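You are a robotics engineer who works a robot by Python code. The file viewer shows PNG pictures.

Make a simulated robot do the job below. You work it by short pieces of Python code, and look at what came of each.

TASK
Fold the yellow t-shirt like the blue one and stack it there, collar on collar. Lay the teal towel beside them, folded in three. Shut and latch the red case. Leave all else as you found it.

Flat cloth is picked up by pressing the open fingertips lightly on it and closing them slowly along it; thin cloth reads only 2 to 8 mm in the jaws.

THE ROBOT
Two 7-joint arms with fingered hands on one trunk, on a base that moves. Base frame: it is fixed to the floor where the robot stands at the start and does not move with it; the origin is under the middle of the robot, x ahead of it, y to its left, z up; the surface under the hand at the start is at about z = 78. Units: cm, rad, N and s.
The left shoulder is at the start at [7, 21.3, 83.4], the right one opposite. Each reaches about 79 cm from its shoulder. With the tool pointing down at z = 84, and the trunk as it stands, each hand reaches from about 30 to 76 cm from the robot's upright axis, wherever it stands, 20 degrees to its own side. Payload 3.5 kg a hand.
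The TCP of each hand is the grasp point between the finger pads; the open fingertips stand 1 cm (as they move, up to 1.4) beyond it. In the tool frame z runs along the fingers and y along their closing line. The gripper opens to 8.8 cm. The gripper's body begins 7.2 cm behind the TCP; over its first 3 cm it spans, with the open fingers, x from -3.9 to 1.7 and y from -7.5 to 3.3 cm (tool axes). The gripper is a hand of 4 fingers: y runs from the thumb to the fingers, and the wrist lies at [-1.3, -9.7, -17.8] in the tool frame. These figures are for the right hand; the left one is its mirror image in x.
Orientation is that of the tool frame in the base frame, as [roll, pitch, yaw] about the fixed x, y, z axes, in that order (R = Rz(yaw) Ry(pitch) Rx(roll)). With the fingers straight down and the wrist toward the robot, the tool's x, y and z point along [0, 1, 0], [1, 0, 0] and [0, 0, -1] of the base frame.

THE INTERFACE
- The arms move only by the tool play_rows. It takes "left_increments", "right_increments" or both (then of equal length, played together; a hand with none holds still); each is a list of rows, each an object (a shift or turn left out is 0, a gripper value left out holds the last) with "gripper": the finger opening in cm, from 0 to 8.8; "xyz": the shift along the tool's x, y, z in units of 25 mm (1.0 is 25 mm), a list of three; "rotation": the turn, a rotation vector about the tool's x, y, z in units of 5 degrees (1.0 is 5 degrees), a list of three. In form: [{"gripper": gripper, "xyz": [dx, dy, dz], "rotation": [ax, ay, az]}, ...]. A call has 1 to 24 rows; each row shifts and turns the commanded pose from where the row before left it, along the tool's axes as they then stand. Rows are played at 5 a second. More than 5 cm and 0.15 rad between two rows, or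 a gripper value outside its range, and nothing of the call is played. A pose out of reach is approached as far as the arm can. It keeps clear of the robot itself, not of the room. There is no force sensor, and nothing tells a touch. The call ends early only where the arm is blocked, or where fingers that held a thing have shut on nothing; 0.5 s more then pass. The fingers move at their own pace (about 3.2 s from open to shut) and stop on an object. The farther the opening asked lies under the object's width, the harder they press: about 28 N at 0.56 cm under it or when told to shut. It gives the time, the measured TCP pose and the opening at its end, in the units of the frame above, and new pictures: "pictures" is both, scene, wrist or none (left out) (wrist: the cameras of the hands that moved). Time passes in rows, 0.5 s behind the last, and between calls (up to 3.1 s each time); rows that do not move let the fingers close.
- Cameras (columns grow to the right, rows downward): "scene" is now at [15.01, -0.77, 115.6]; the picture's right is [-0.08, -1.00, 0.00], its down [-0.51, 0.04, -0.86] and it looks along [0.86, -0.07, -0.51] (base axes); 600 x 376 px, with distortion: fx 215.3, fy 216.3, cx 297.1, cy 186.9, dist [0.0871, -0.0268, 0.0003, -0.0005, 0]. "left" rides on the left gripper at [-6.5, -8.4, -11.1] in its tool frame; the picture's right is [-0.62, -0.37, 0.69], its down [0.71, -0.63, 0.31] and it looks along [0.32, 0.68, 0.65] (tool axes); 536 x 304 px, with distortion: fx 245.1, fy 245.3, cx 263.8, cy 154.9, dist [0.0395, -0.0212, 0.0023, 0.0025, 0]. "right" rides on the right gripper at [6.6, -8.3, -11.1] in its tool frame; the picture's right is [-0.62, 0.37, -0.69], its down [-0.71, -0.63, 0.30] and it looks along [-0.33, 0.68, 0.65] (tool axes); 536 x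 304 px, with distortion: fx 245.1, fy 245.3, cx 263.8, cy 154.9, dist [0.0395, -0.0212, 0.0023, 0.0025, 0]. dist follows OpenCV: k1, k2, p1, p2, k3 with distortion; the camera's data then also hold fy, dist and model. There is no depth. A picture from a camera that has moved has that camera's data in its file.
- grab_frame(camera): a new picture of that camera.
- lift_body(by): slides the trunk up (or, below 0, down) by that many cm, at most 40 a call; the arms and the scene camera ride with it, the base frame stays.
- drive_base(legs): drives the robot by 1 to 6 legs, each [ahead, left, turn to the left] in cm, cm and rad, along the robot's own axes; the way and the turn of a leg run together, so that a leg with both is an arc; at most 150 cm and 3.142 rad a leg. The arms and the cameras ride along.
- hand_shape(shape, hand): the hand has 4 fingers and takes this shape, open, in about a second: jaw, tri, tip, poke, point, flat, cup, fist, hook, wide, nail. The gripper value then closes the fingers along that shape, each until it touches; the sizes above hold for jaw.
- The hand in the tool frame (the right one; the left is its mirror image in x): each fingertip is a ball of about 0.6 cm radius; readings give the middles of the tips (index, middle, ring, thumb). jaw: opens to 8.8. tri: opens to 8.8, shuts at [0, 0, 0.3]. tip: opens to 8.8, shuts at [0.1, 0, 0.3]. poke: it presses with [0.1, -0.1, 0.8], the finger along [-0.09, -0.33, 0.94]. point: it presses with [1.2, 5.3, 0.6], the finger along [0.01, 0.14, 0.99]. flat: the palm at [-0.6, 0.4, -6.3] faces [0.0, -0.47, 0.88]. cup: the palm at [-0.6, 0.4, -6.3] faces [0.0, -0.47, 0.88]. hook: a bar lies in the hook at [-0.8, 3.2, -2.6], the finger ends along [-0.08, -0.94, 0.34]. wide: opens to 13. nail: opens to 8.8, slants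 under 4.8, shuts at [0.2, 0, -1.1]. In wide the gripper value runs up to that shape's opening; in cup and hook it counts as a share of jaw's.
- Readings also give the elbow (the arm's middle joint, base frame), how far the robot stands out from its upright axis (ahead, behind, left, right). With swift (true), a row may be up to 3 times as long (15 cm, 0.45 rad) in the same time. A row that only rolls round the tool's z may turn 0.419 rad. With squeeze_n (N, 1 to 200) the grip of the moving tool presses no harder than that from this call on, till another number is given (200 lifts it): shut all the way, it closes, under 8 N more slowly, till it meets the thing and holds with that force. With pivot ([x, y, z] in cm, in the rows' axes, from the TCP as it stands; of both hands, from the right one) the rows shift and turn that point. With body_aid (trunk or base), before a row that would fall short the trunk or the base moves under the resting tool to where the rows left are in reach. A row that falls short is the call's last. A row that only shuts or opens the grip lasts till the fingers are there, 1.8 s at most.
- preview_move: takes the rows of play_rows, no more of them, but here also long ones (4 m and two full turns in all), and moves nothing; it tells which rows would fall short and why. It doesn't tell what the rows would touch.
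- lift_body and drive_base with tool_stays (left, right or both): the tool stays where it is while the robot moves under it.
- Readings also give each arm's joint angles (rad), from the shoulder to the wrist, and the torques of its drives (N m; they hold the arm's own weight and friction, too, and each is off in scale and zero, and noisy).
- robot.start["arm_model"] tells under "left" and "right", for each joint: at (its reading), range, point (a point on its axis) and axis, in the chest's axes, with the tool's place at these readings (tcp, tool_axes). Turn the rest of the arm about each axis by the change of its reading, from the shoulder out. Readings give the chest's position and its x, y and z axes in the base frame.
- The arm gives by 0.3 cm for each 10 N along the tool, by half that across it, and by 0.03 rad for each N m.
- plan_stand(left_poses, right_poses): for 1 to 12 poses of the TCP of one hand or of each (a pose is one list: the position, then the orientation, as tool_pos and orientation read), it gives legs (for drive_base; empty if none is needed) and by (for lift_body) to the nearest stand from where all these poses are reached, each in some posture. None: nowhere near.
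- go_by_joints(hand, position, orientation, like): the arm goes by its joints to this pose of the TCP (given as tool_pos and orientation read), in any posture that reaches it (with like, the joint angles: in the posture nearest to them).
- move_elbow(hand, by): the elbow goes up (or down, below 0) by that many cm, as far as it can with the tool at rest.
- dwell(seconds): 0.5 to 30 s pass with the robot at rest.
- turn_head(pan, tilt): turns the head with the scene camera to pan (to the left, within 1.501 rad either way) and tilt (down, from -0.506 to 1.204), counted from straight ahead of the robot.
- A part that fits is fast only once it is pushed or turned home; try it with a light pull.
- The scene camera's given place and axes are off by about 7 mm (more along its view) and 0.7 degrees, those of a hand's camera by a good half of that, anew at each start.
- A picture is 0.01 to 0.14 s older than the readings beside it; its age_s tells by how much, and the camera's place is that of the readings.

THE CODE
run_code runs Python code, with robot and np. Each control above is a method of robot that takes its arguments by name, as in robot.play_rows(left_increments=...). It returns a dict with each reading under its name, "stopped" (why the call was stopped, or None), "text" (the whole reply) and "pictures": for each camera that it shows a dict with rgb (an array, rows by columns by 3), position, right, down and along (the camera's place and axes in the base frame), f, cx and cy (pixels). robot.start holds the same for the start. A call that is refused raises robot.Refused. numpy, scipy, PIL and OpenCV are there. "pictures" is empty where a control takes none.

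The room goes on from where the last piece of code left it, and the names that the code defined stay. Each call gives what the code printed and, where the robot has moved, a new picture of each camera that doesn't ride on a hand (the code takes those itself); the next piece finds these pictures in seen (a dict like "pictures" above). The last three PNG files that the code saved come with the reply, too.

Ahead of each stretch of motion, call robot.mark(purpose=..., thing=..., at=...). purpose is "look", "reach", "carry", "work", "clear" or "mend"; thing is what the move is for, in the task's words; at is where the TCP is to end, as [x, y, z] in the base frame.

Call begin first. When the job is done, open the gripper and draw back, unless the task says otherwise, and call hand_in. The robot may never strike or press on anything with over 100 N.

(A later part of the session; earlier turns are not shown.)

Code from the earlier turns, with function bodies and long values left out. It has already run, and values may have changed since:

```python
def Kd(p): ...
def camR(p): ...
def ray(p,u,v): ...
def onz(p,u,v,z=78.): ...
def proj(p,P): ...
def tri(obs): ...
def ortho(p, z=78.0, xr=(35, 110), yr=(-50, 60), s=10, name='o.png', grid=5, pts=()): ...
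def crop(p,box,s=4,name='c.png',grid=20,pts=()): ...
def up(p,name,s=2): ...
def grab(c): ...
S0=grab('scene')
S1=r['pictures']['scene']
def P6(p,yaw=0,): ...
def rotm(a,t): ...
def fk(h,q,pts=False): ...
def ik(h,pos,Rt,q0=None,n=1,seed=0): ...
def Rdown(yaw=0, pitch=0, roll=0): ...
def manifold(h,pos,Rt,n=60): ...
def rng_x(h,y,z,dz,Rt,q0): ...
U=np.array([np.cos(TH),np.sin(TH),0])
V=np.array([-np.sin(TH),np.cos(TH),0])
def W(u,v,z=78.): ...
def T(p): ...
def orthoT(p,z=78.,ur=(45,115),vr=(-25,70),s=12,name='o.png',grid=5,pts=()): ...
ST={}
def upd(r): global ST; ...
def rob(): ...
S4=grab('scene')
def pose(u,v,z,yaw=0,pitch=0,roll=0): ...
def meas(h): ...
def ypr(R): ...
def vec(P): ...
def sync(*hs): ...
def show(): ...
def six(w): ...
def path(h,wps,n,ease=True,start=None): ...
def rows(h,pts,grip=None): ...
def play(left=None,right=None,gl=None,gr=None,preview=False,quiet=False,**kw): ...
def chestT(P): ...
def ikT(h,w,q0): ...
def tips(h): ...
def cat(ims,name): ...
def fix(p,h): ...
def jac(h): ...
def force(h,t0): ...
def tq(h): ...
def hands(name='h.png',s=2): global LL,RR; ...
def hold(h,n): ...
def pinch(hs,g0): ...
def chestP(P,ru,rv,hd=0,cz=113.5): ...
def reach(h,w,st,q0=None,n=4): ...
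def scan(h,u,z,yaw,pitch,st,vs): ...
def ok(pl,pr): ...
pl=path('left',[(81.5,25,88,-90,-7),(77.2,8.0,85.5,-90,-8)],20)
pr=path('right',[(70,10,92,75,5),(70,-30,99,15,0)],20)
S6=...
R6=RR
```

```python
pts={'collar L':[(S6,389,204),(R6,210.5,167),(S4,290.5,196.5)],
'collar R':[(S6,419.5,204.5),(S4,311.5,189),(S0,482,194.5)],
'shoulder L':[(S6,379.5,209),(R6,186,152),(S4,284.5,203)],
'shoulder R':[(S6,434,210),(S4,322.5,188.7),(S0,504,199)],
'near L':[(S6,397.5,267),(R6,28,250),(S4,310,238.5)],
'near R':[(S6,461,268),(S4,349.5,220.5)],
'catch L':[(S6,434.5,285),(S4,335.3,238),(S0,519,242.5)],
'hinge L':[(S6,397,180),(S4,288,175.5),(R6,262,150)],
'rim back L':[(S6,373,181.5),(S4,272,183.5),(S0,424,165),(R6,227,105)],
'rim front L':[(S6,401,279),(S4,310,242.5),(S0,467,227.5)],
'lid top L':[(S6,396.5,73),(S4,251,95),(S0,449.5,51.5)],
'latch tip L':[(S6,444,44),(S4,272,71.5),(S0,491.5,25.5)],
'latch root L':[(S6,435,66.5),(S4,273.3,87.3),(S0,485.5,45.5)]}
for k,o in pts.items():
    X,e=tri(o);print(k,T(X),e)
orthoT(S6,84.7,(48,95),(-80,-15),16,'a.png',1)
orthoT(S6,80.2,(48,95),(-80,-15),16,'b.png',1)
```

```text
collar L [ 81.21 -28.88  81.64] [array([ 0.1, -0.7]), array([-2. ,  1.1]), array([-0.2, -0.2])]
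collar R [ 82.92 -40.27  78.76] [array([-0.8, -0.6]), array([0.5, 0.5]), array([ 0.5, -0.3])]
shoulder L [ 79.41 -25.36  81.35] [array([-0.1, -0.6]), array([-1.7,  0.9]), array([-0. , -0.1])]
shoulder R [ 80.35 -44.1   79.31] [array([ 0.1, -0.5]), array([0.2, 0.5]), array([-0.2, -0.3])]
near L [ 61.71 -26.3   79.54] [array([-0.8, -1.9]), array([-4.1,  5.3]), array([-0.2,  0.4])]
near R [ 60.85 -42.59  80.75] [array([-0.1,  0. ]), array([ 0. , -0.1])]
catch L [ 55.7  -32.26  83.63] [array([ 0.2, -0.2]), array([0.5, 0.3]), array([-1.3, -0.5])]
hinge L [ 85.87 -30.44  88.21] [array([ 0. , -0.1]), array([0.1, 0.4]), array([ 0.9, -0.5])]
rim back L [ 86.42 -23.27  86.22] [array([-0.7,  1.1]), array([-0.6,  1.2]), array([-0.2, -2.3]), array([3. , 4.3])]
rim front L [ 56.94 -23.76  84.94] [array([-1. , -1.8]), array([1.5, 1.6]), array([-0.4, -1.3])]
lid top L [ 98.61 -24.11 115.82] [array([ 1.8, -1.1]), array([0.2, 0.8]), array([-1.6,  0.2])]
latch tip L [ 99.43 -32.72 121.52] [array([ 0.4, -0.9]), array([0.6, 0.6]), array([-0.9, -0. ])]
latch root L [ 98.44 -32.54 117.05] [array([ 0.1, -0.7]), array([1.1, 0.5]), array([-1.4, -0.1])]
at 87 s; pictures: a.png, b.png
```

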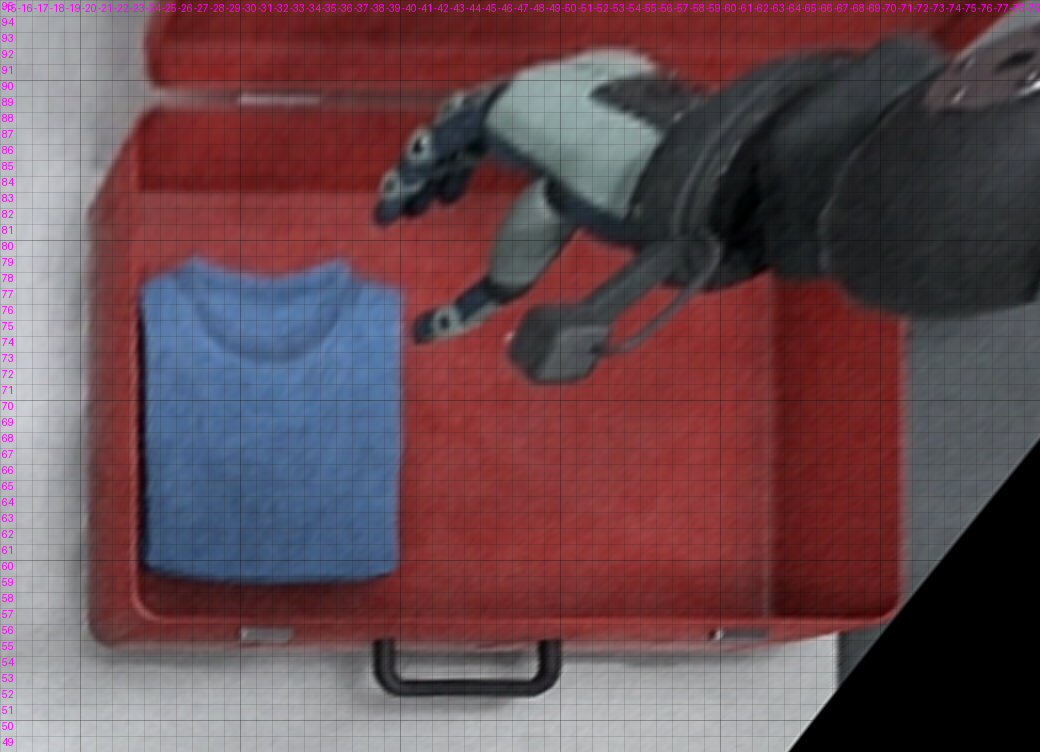

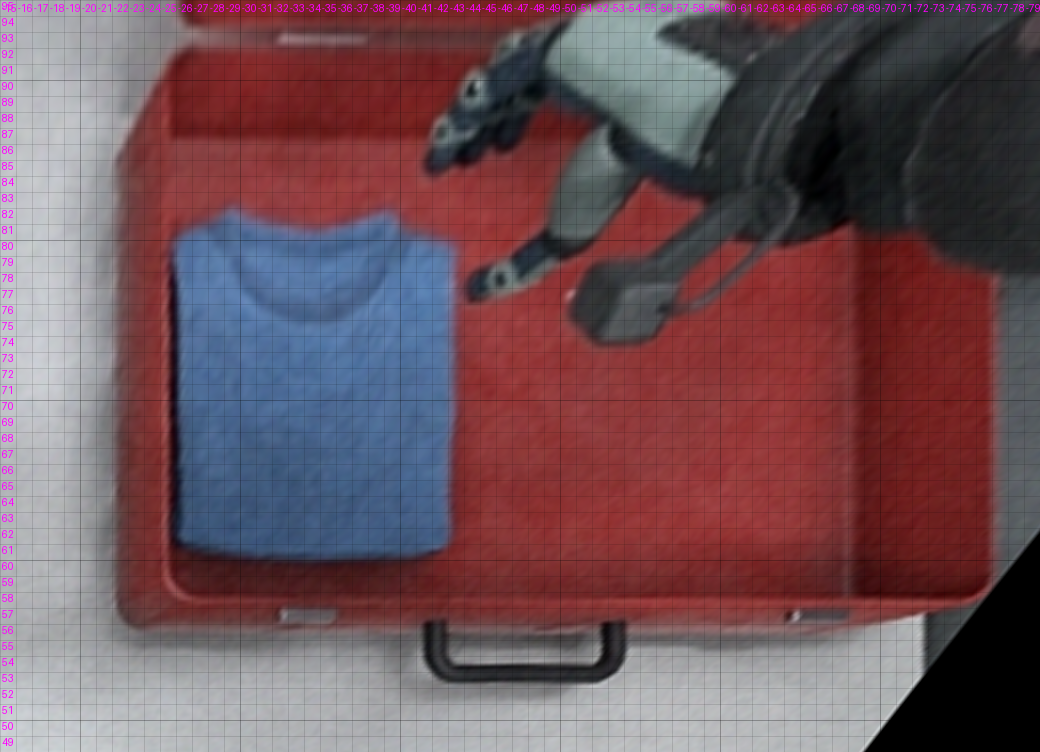

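```python
t0={h:tq(h) for h in('left','right')}
play(path('left',[(77.2,7.9,79.55,-90,-7)],8),None)
print(force('left',t0['left']),ST['left_fingertips'])
hands();crop(LL,(150,60,450,304),4,'l.png')
```

```text
left meas [ 77.17   7.93  79.67 -89.91  -7.02  -0.23] cmd [ 77.2    7.9   79.55 -90.    -7.     0.  ] grip 4.68 
    q [1.85, 0.257, 0.613, 1.475, 0.147, -0.459, -1.676] tq [14.69, -0.09, 3.22, -1.59, -0.46, 0.06, -0.09]
right meas [ 70.06 -30.04  98.95  15.02   0.21   0.11] cmd [ 70. -30.  99.  15.  -0.   0.] grip 4.5 
    q [2.969, 1.311, 0.379, 2.22, 0.995, 0.0, -1.018] tq [7.29, -10.43, 5.41, -1.72, -0.74, 0.14, 0.02]
t 88.4 robot [26.93  2.07 -0.  ] chest z 113.61 stopped None
[ 1.54 -1.03 -0.48] [[-0.54, 2.99, 0.31], [0.89, 2.85, 0.33], [2.33, 3.03, -0.09], [0.0, -3.0, 0.18]]
at 89 s; pictures: scene, r.png, l.png
```

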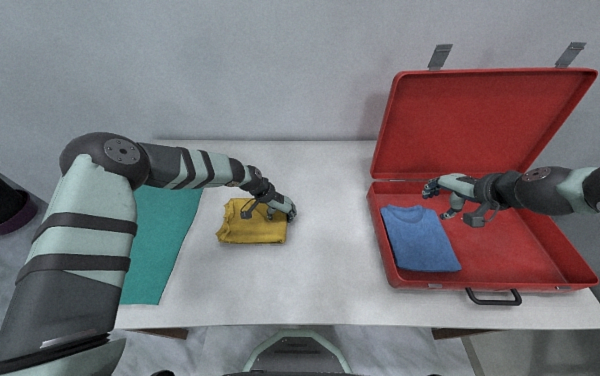

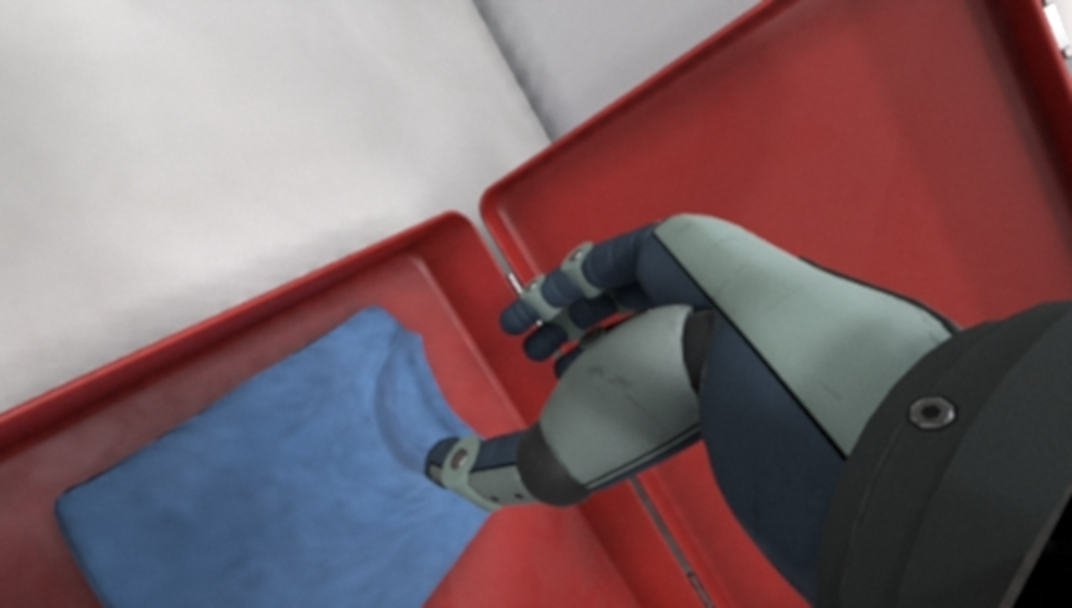

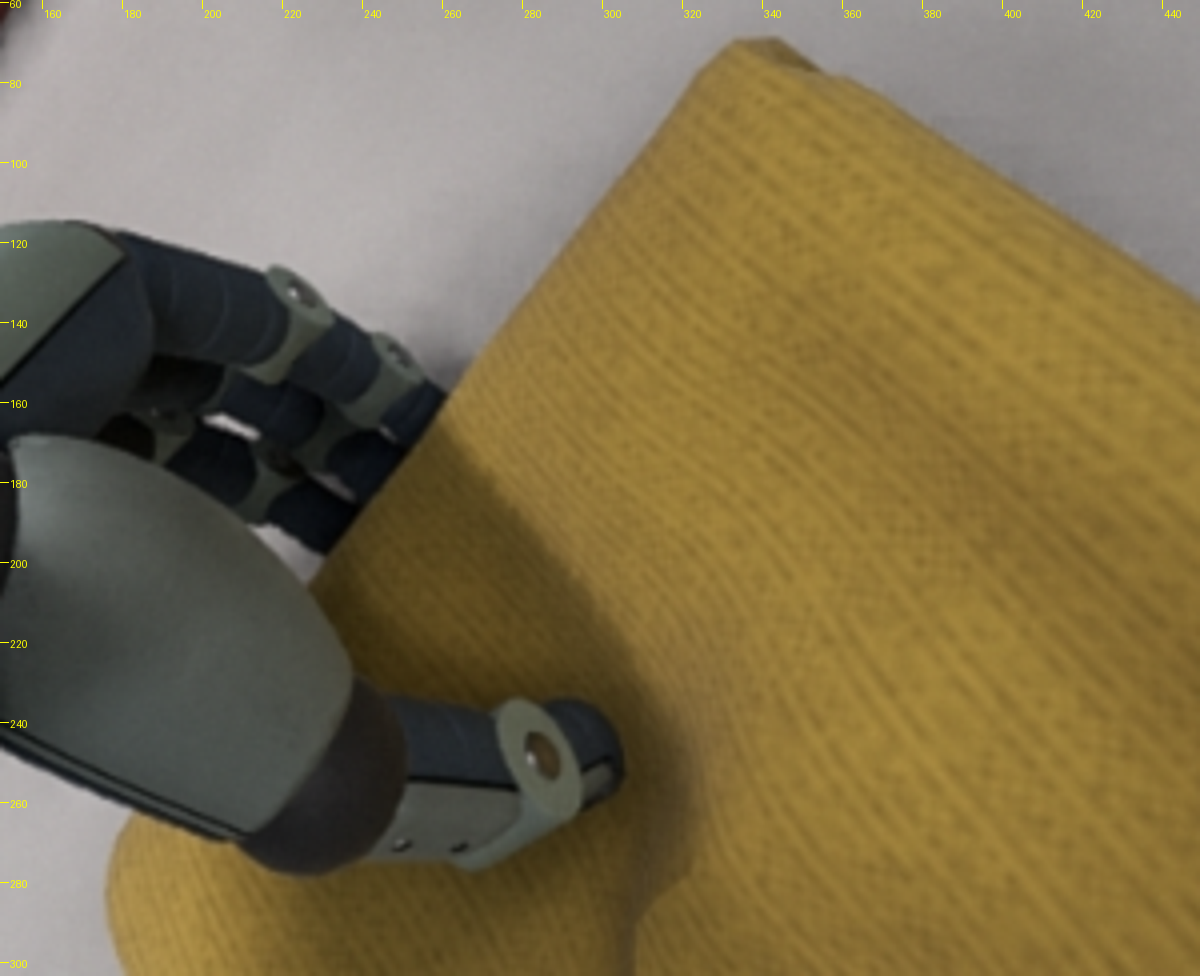

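```python
steps=[4.7,4.3,3.9,3.5,3.1,2.7,2.3,1.9,1.5,0,0,0]
zs=[79.35,79.3,79.3,79.28,79.26,79.24,79.22,79.2,79.2,79.2,79.2,79.2]
play([(77.2,7.9,z,-90,-6) for z in zs],None,steps)
print(force('left',t0['left']),ST['left_fingertips'])
hands();S=grab('scene');crop(LL,(150,60,450,304),4,'l.png');crop(S,(205,175,320,255),9,'r.png')
```

```text
left meas [ 77.17   7.81  79.51 -90.01  -5.99  -0.06] cmd [ 77.2   7.9  79.2 -90.   -6.    0. ] grip 0.78 
    q [1.84, 0.264, 0.614, 1.468, 0.131, -0.463, -1.682] tq [12.84, 0.09, 2.12, -1.42, -0.11, 0.04, -0.11]
right meas [ 70.04 -30.04  98.99  15.02   0.21   0.11] cmd [ 70. -30.  99.  15.  -0.   0.] grip 4.5 
    q [2.967, 1.309, 0.379, 2.218, 0.993, 0.0, -1.016] tq [6.98, -11.05, 5.31, -1.7, -0.74, 0.17, 0.06]
t 95.3 robot [26.93  2.07 -0.  ] chest z 113.63 stopped None
[ 1.22 -1.33  3.72] [[-0.43, 1.08, 0.36], [0.84, 1.02, 0.22], [2.28, 0.61, 0.19], [-0.08, -0.09, -0.13]]
at 95 s; pictures: scene, l.png, r.png
```

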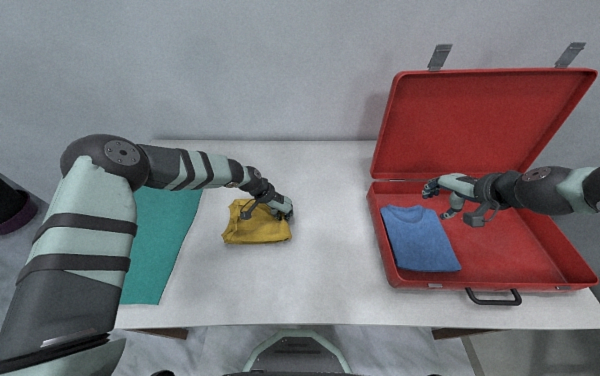

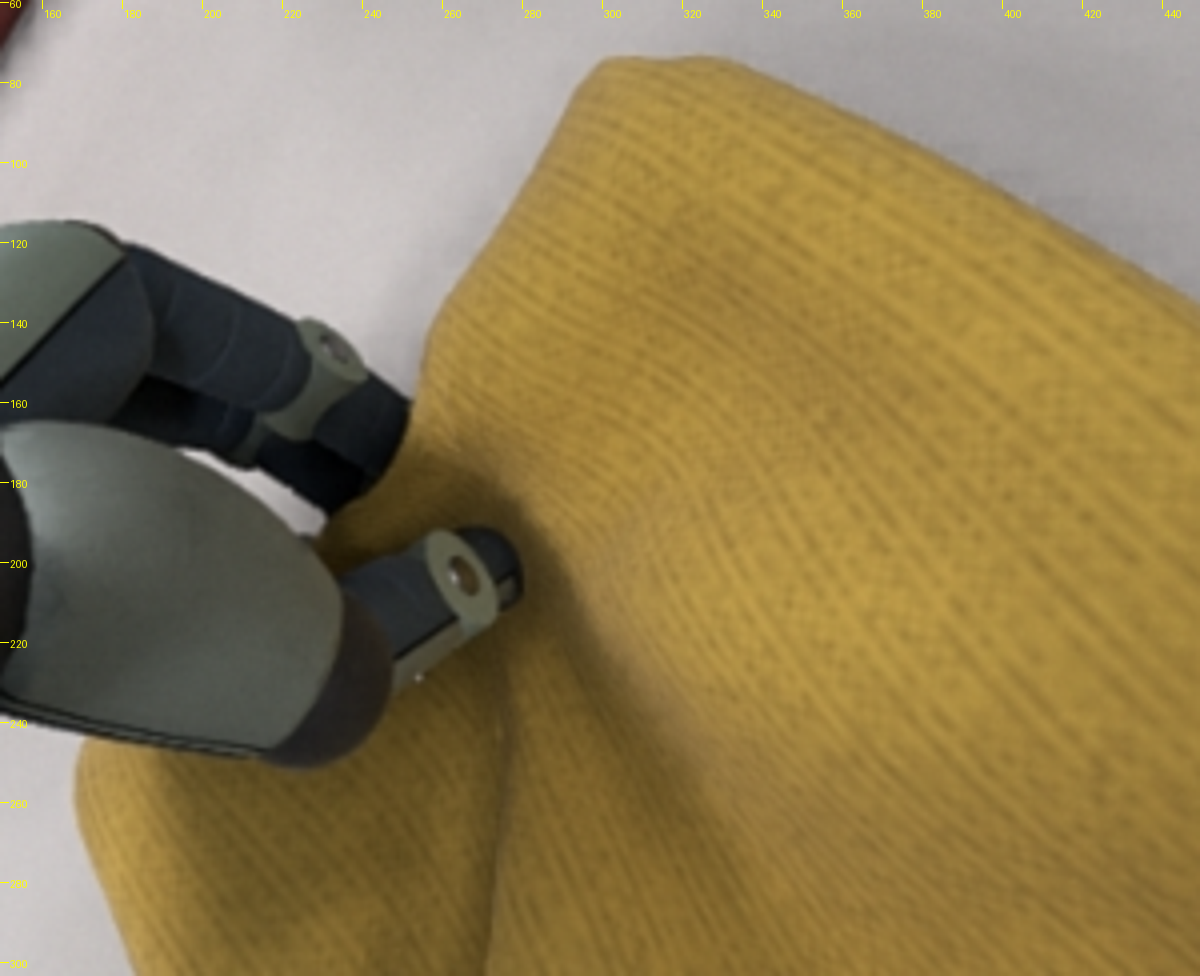

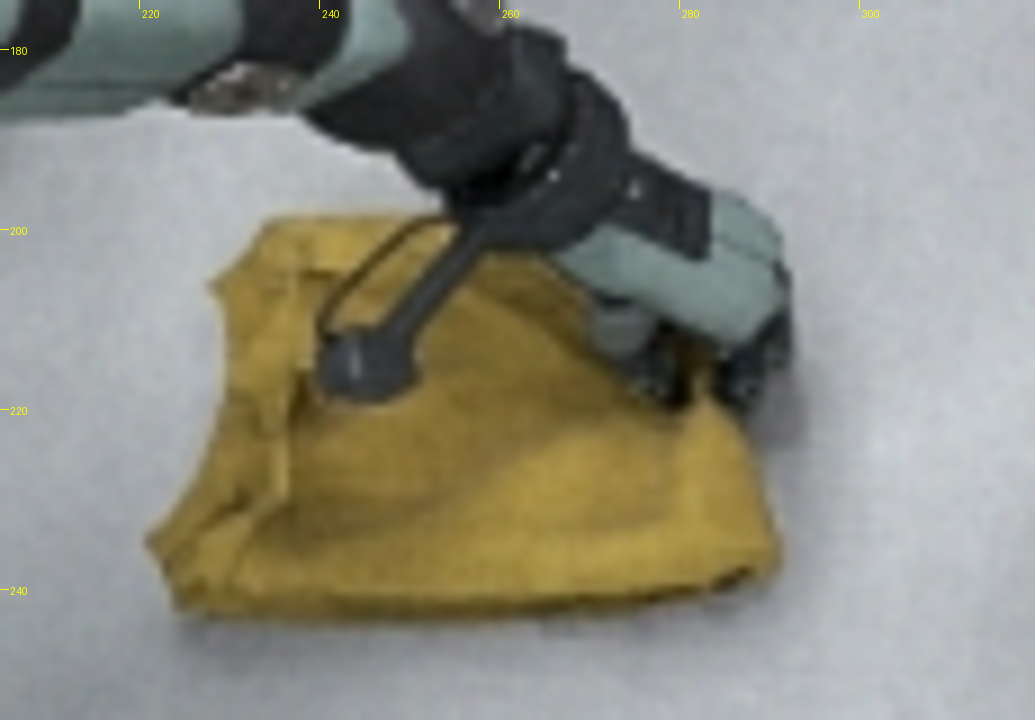

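```python
robot.mark(purpose='carry',thing='folded yellow t-shirt',at=list(W(62.5,-34.2,83.5)))
pl=path('left',[(77.2,8.6,83,-90,-5),(77.2,11.5,90,-90,-3),(77.2,17,98,-90,0),(77.2,18,102,-90,0)],18)
if ok(pl,None):
    r=play(pl,None)
    hands();S=grab('scene');crop(S,(170,100,330,260),6,'r.png')
```

```text
left meas [ 77.15  18.   102.04 -90.    -0.32  -0.17] cmd [ 77.2  18.  102.  -90.   -0.    0. ] grip 0.34 
    q [2.4, 0.581, 0.552, 1.609, 0.227, -0.929, -1.681] tq [12.47, -3.25, 4.61, -3.65, -0.85, 0.03, -0.06]
right meas [ 70.06 -29.99  98.98  15.02   0.21   0.11] cmd [ 70. -30.  99.  15.  -0.   0.] grip 4.5 
    q [2.971, 1.309, 0.38, 2.218, 0.997, -0.002, -1.016] tq [7.71, -10.47, 5.36, -1.62, -0.69, 0.13, 0.06]
t 100.0 robot [26.93  2.07 -0.  ] chest z 113.56 stopped None
at 101 s; pictures: scene, l.png, r.png
```

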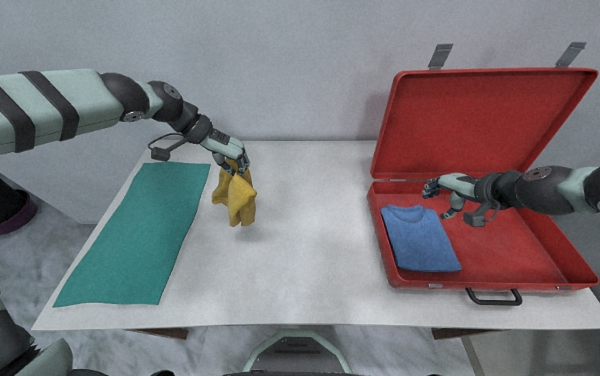

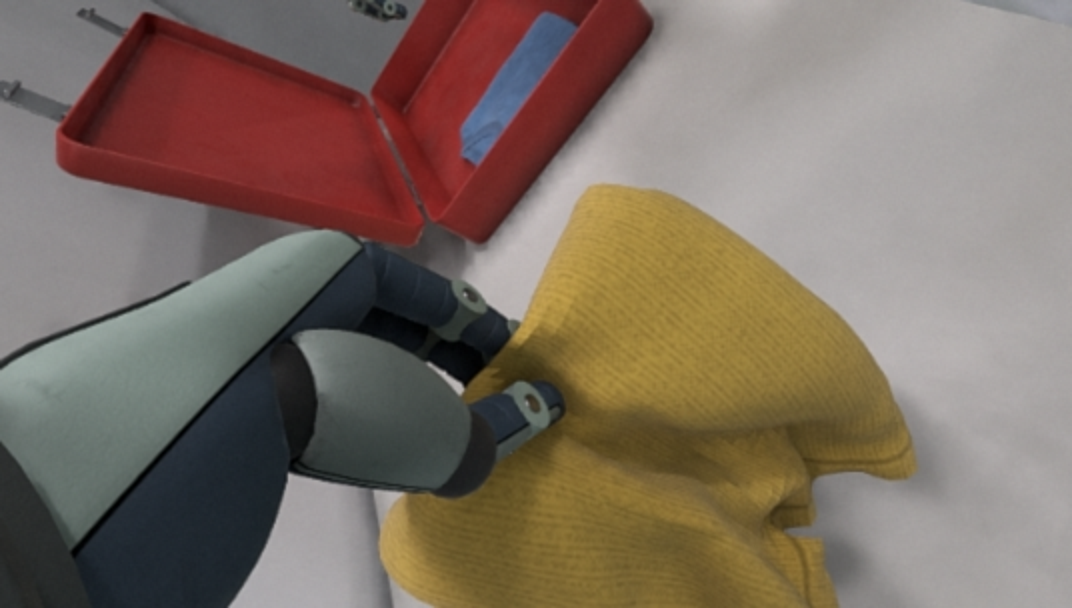

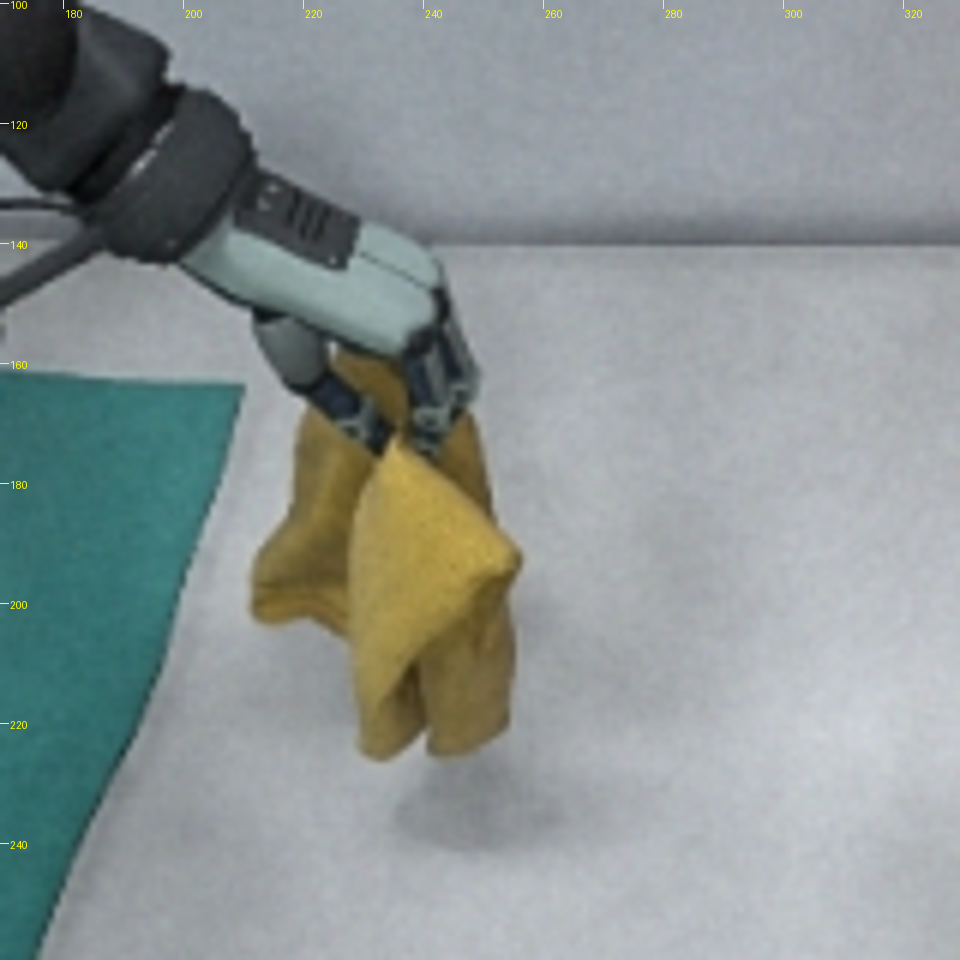

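```python
print('other table corner',T(onz(S1,538,193,75)),T(onz(S1,538,193,60)))
pl=path('left',[(83,16,107,-45,0),(89,14,108.5,0,0)],20)
if ok(pl,None):
    play(pl,None)
    r=upd(robot.drive_base(legs=[[-12,-48,0]]));sync();show()
    hands();S=grab('scene');S7=S;crop(S,(190,70,390,260),5,'a.png')
```

```text
other table corner [  38.09 -111.81   75.  ] [  46.97 -151.69   60.  ]
left meas [ 89.02  13.93 108.52  -0.22   0.03   0.11] cmd [ 89.   14.  108.5   0.   -0.    0. ] grip 0.31 
    q [2.4, 0.209, 0.766, 1.384, 0.836, -0.305, -0.354] tq [14.03, 0.83, 2.95, -4.16, -0.42, 0.57, -0.08]
right meas [ 70.06 -30.02  98.98  15.02   0.21   0.11] cmd [ 70. -30.  99.  15.  -0.   0.] grip 4.5 
    q [2.971, 1.309, 0.38, 2.22, 0.997, -0.002, -1.014] tq [7.65, -10.67, 5.13, -1.68, -0.69, 0.15, 0.02]
t 105.3 robot [26.93  2.07 -0.  ] chest z 113.55 stopped None
left meas [ 76.72 -33.9  108.56  -0.22   0.09   0.11] cmd [ 76.72 -33.9  108.56  -0.22   0.09   0.11] grip 0.31 
    q [2.4, 0.215, 0.764, 1.386, 0.833, -0.304, -0.358] tq [13.98, 1.04, 2.78, -4.77, -0.31, 0.5, -0.07]
right meas [ 57.81 -77.88  98.98  15.02   0.32   0.17] cmd [ 57.81 -77.88  98.98  15.02   0.32   0.17] grip 4.5 
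    q [2.965, 1.3, 0.384, 2.222, 0.991, -0.002, -1.007] tq [7.24, -11.17, 5.18, -1.43, -0.83, 0.16, 0.02]
t 108.3 robot [ 14.87 -45.51   0.  ] chest z 113.54 stopped None
at 109 s; pictures: scene, l.png, r.png, a.png
```

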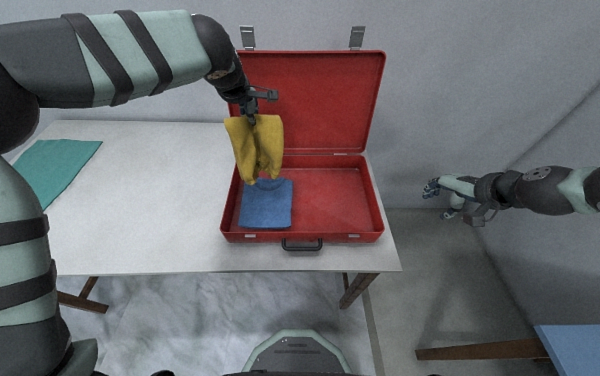

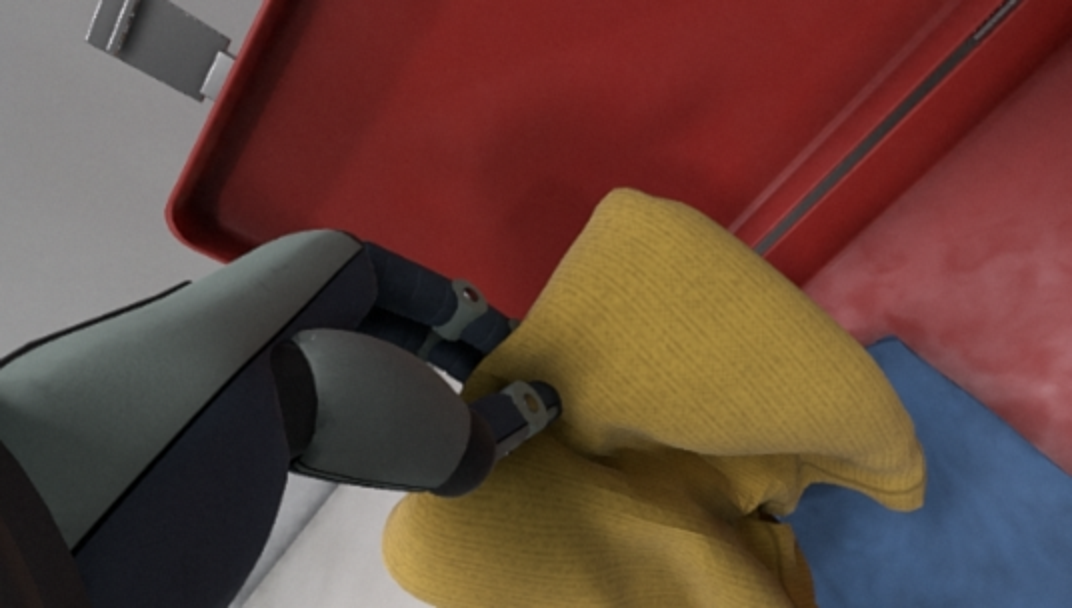

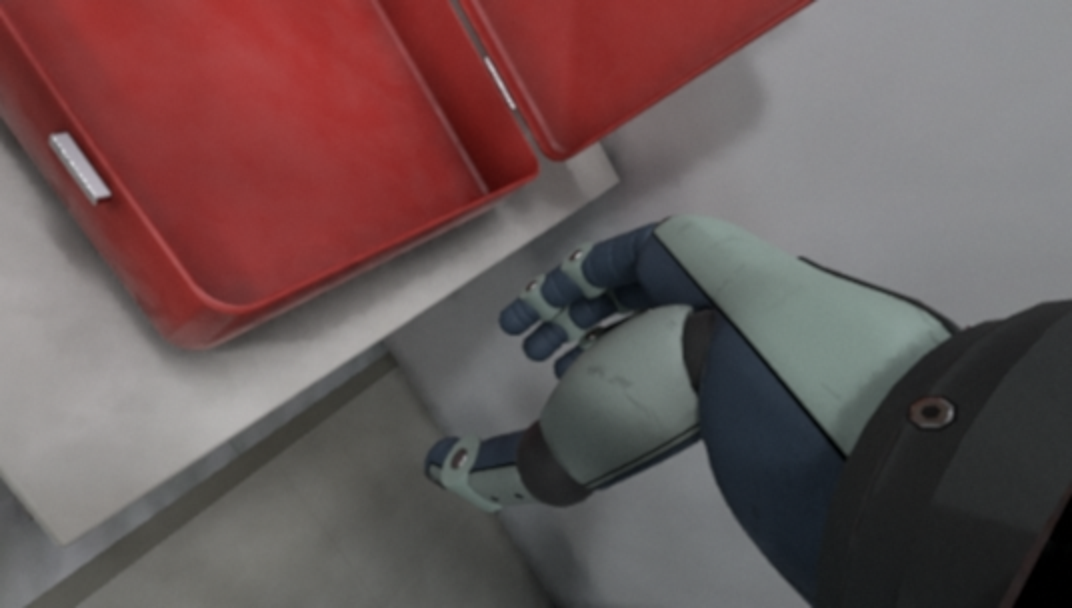

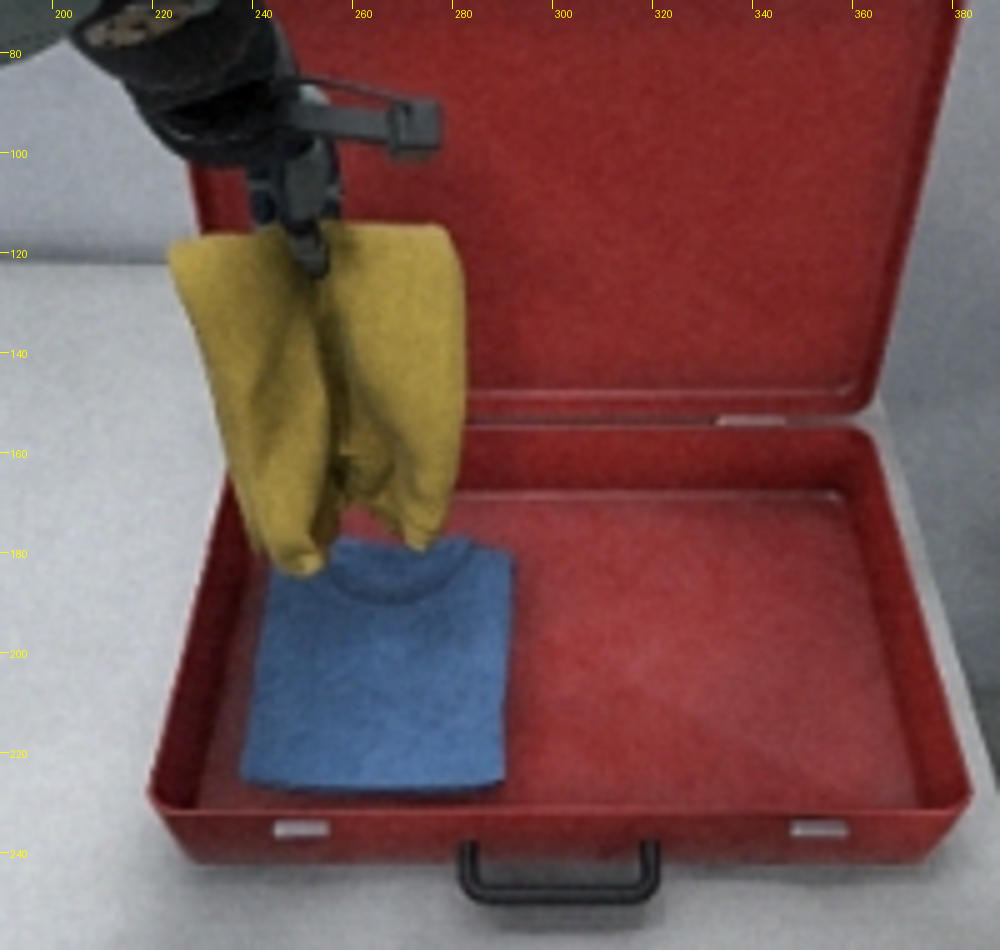

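```python
def onu(p,a,b,u):
    r=ray(p,a,b);o=np.array(p['position'],float);return T(o+r*(u-o@U)/(r@U))
def onv(p,a,b,v):
    r=ray(p,a,b);o=np.array(p['position'],float);return T(o+r*(v-o@V)/(r@V))
for u in(69.5,71,73): print(u,[onu(S6,a,b,u) for a,b in((232,225),(243,225),(254,221),(256,192))])
print([onu(S6,a,b,84) for a,b in((211,200),(225,204))])
for a,b in((223,120),(279,115),(250,184),(273,179),(240,179),(260,170)): print((a,b),onu(S7,a,b,73),onu(S7,a,b,77))
print(T(tri([(S7,273,179),(LL,461,253)])[0]))
orthoT(S7,80.5,(48,95),(-80,-15),16,'a.png',1)
orthoT(S7,85,(48,95),(-80,-15),16,'b.png',1)
```

```text
69.5 [array([69.5 , 20.  , 88.63]), array([69.5 , 17.  , 88.55]), array([69.5 , 13.64, 90.71]), array([ 69.5 ,  11.17, 103.71])]
71 [array([71.  , 20.93, 85.86]), array([71.  , 17.78, 85.78]), array([71.  , 14.23, 88.05]), array([ 71.  ,  11.64, 101.72])]
73 [array([73.  , 22.16, 82.16]), array([73.  , 18.8 , 82.08]), array([73.  , 15.03, 84.5 ]), array([73.  , 12.27, 99.06])]
[array([84.  , 31.93, 79.95]), array([84.  , 27.8 , 77.39])]
(223, 120) [ 73.   -28.16 111.26] [ 77.   -26.6  108.48]
(279, 115) [ 73.   -41.57 112.71] [ 77.   -41.2  110.06]
(250, 184) [ 73.   -30.3   87.14] [ 77.   -28.93  82.21]
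(273, 179) [ 73.   -38.06  89.64] [ 77.   -37.38  84.93]
(240, 179) [ 73.   -27.58  89.67] [ 77.   -25.96  84.97]
(260, 170) [ 73.   -34.49  93.87] [ 77.   -33.49  89.54]
[ 71.65 -38.1   91.23]
at 109 s; pictures: a.png, b.png
```

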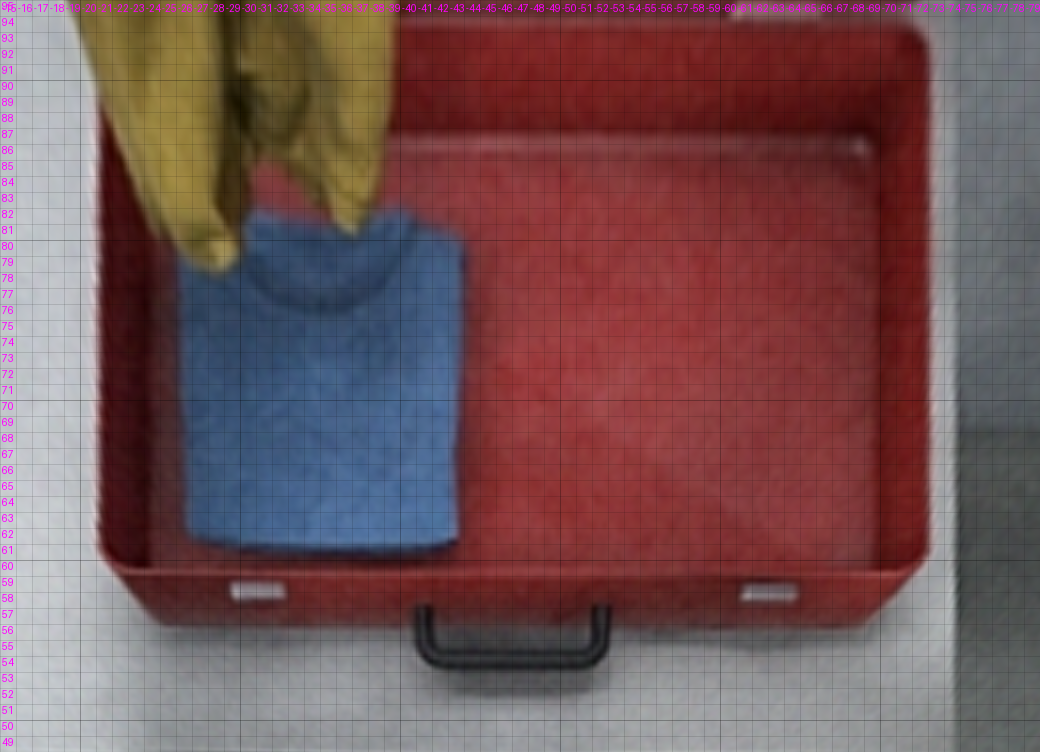

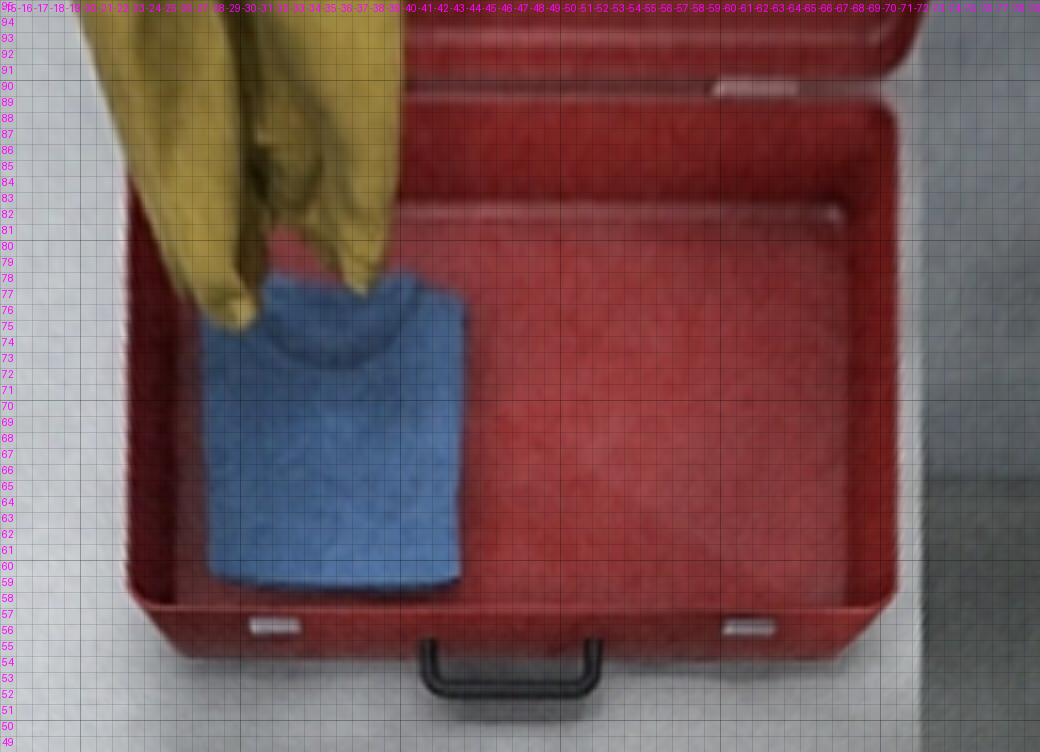

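```python
print(proj(S7,tips('left')),proj(S7,meas('left')[0]))
robot.mark(purpose='carry',thing='folded yellow t-shirt onto the blue one',at=list(W(62.5,-34.9,84)))
pl=path('left',[(82,-34.7,105.5,0,3),(84.5,-34.9,101.5,0,5),(85,-34.9,97.7,0,6)],14)
if ok(pl,None):
    r=play(pl,None)
    hands();S=grab('scene');crop(S,(190,90,350,250),6,'r.png')
```

```text
[[254.6  119.41]
 [248.14 119.94]
 [242.34 120.03]
 [251.99 120.23]] [[251.23 120.66]]
left meas [ 85.06 -34.83  97.64  -0.12   6.11   0.12] cmd [ 85.  -34.9  97.7   0.    6.   -0. ] grip 0.31 
    q [2.059, 0.087, 0.667, 1.094, 0.623, -0.12, -0.372] tq [16.96, 1.36, 2.48, -4.15, -0.43, 0.59, -0.06]
right meas [ 57.88 -77.74  98.98  15.02   0.21   0.11] cmd [ 57.81 -77.88  98.98  15.02   0.32   0.17] grip 4.5 
    q [2.972, 1.309, 0.38, 2.22, 0.998, -0.002, -1.014] tq [7.72, -10.58, 5.26, -1.63, -0.67, 0.13, 0.05]
t 112.8 robot [ 14.89 -45.45   0.  ] chest z 113.55 stopped None
at 113 s; pictures: scene, l.png, r.png
```

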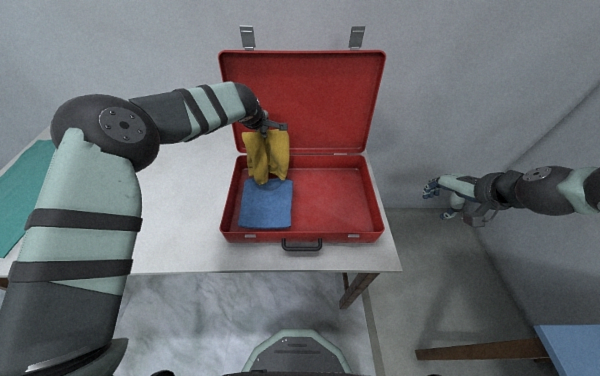

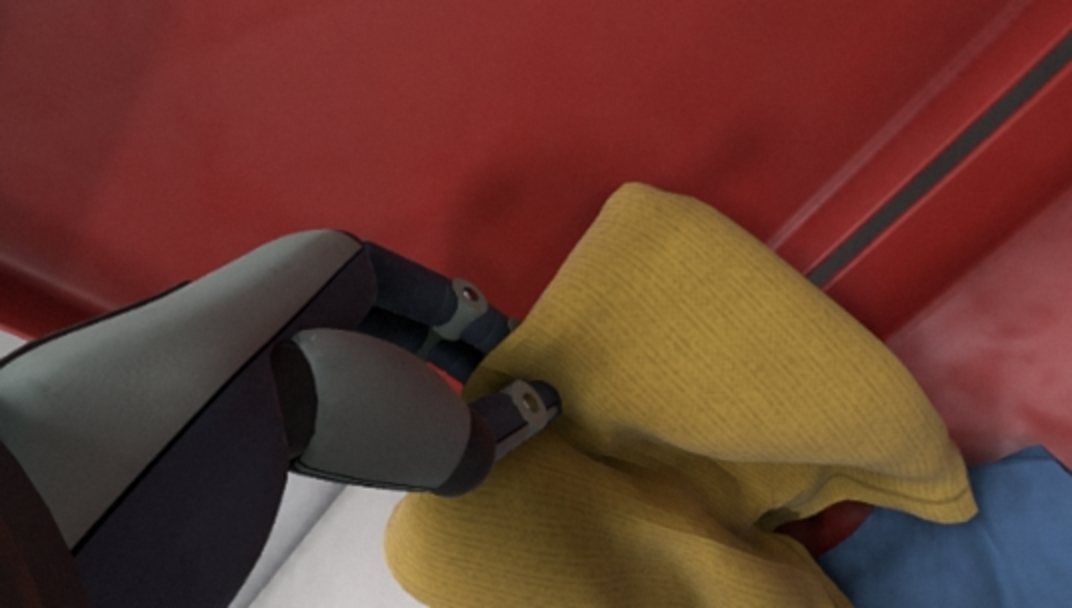

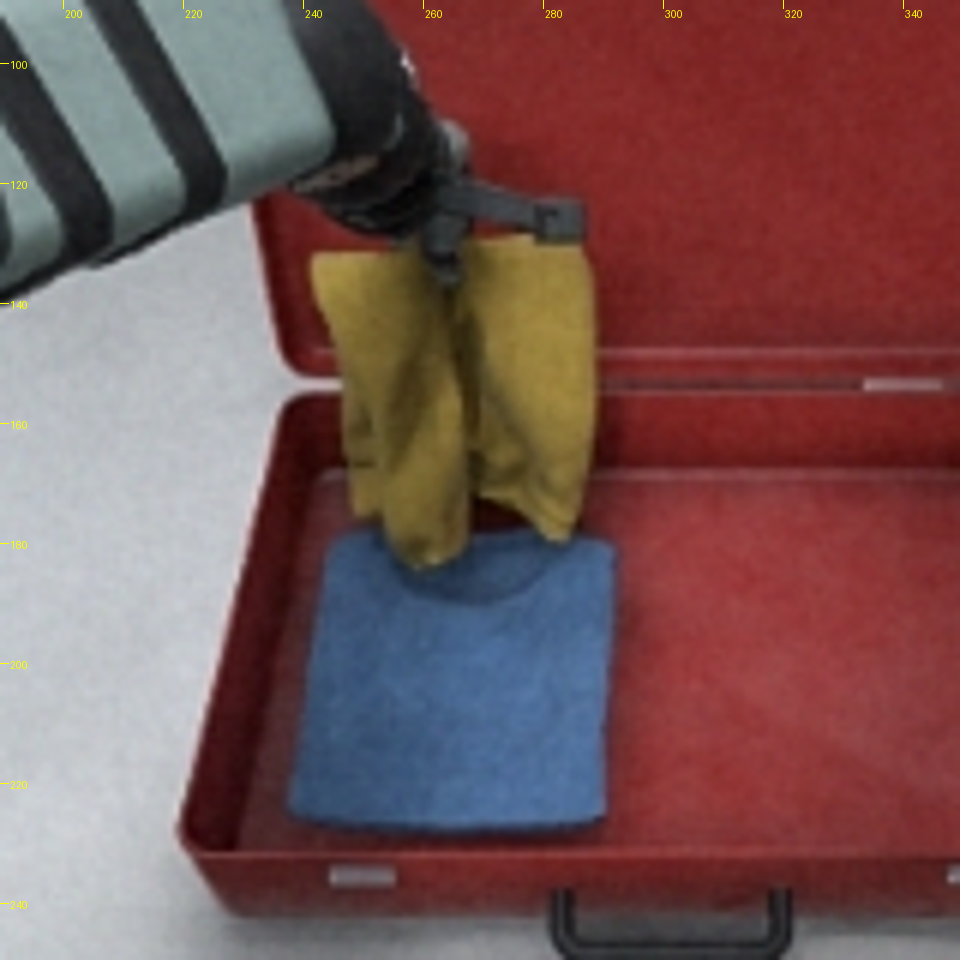

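```python
pl=path('left',[(78,-34.9,97.3,0,9),(72,-34.9,95,0,13),(66.5,-34.9,90.3,0,17),(63.3,-34.9,86,0,20)],20)
if ok(pl,None):
    r=play(pl,None)
    hands();S=grab('scene');crop(S,(190,120,350,260),6,'r.png')
```

```text
left meas [ 63.33 -34.82  85.95  -0.22  19.97  -0.  ] cmd [ 63.3 -34.9  86.    0.   20.   -0. ] grip 0.31 
    q [2.011, 0.073, 0.653, 2.194, 1.073, 0.99, 0.56] tq [11.86, 0.68, 2.44, -0.56, 0.59, 0.58, -0.02]
right meas [ 57.87 -77.75  98.98  15.02   0.21   0.11] cmd [ 57.81 -77.88  98.98  15.02   0.32   0.17] grip 4.5 
    q [2.967, 1.309, 0.379, 2.22, 0.993, 0.0, -1.016] tq [7.45, -10.7, 5.19, -1.51, -0.72, 0.14, 0.07]
t 117.8 robot [ 14.89 -45.45   0.  ] chest z 113.64 stopped None
at 118 s; pictures: scene, l.png, r.png
```

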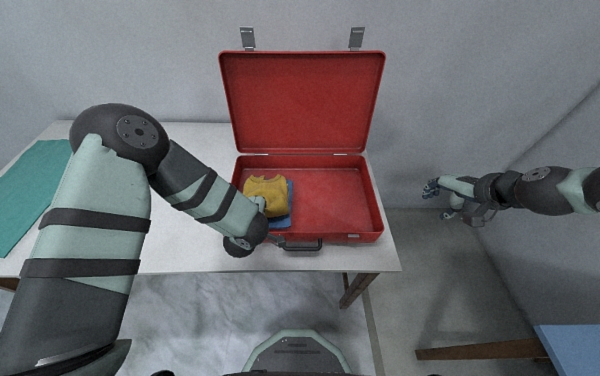

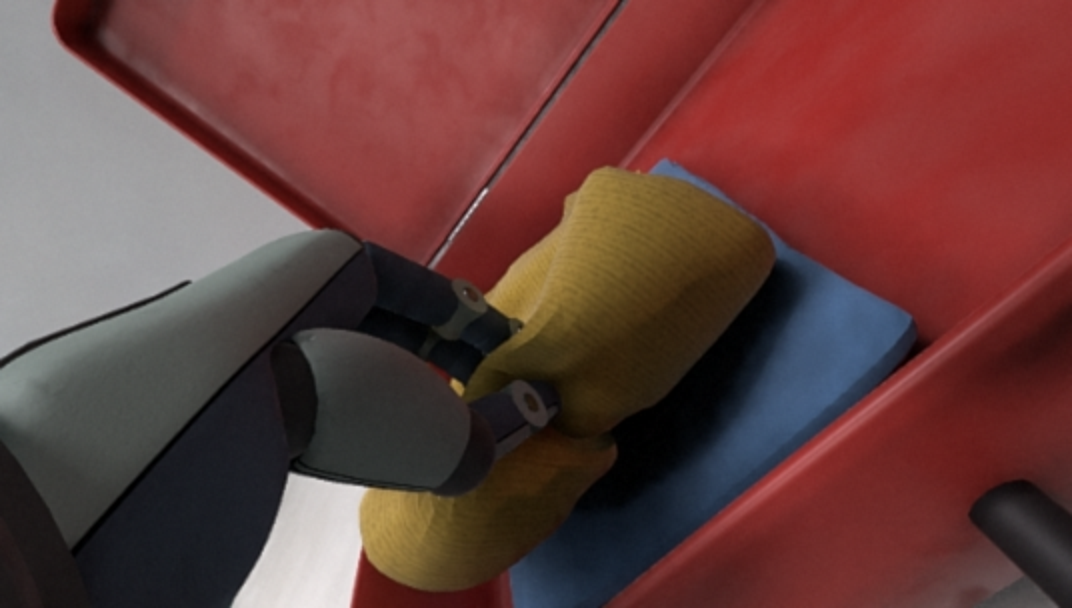

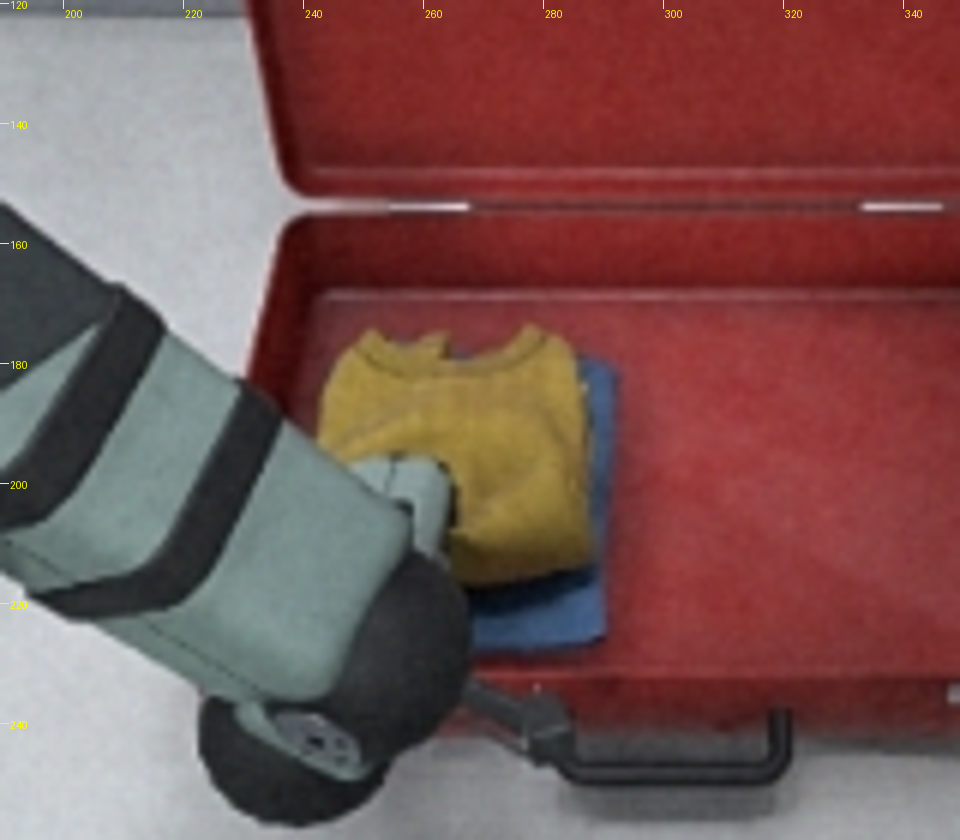

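```python
for z in(81.5,82.5,83.5): print(z,T(onz(S,251.3,174.5,z)),T(onz(S,278,173.7,z)),T(onz(S,286,190,z)),T(onz(S,243,188,z)))
print('blue',T(onz(S7,282,177.3,80.7)),T(onz(S7,255,177.3,80.7)),T(onz(S7,292,181,80.7)),T(onz(S7,244,181,80.7)),T(onz(S7,238,225,80.3)),T(onz(S7,290,225,80.3)))
print('fold corner',tri([(S,286,207),(LL,303,84)]))
```

```text
81.5 [ 82.22 -28.63  81.5 ] [ 82.59 -38.63  81.5 ] [ 74.84 -41.88  81.5 ] [ 75.81 -26.5   81.5 ]
82.5 [ 81.33 -28.91  82.5 ] [ 81.7  -38.75  82.5 ] [ 74.07 -41.94  82.5 ] [ 75.03 -26.82  82.5 ]
83.5 [ 80.44 -29.19  83.5 ] [ 80.8  -38.87  83.5 ] [ 73.3  -42.01  83.5 ] [ 74.24 -27.13  83.5 ]
blue [ 81.42 -40.11  80.7 ] [ 81.45 -29.95  80.7 ] [ 79.6  -43.91  80.7 ] [ 79.66 -26.11  80.7 ] [ 61.74 -26.84  80.3 ] [ 61.59 -43.47  80.3 ]
fold corner (array([ 48.62, -57.69,  89.19]), [array([-2.1, -0.1]), array([ 10. , -10.6])])
at 118 s; pictures: none, as the robot has not moved
```

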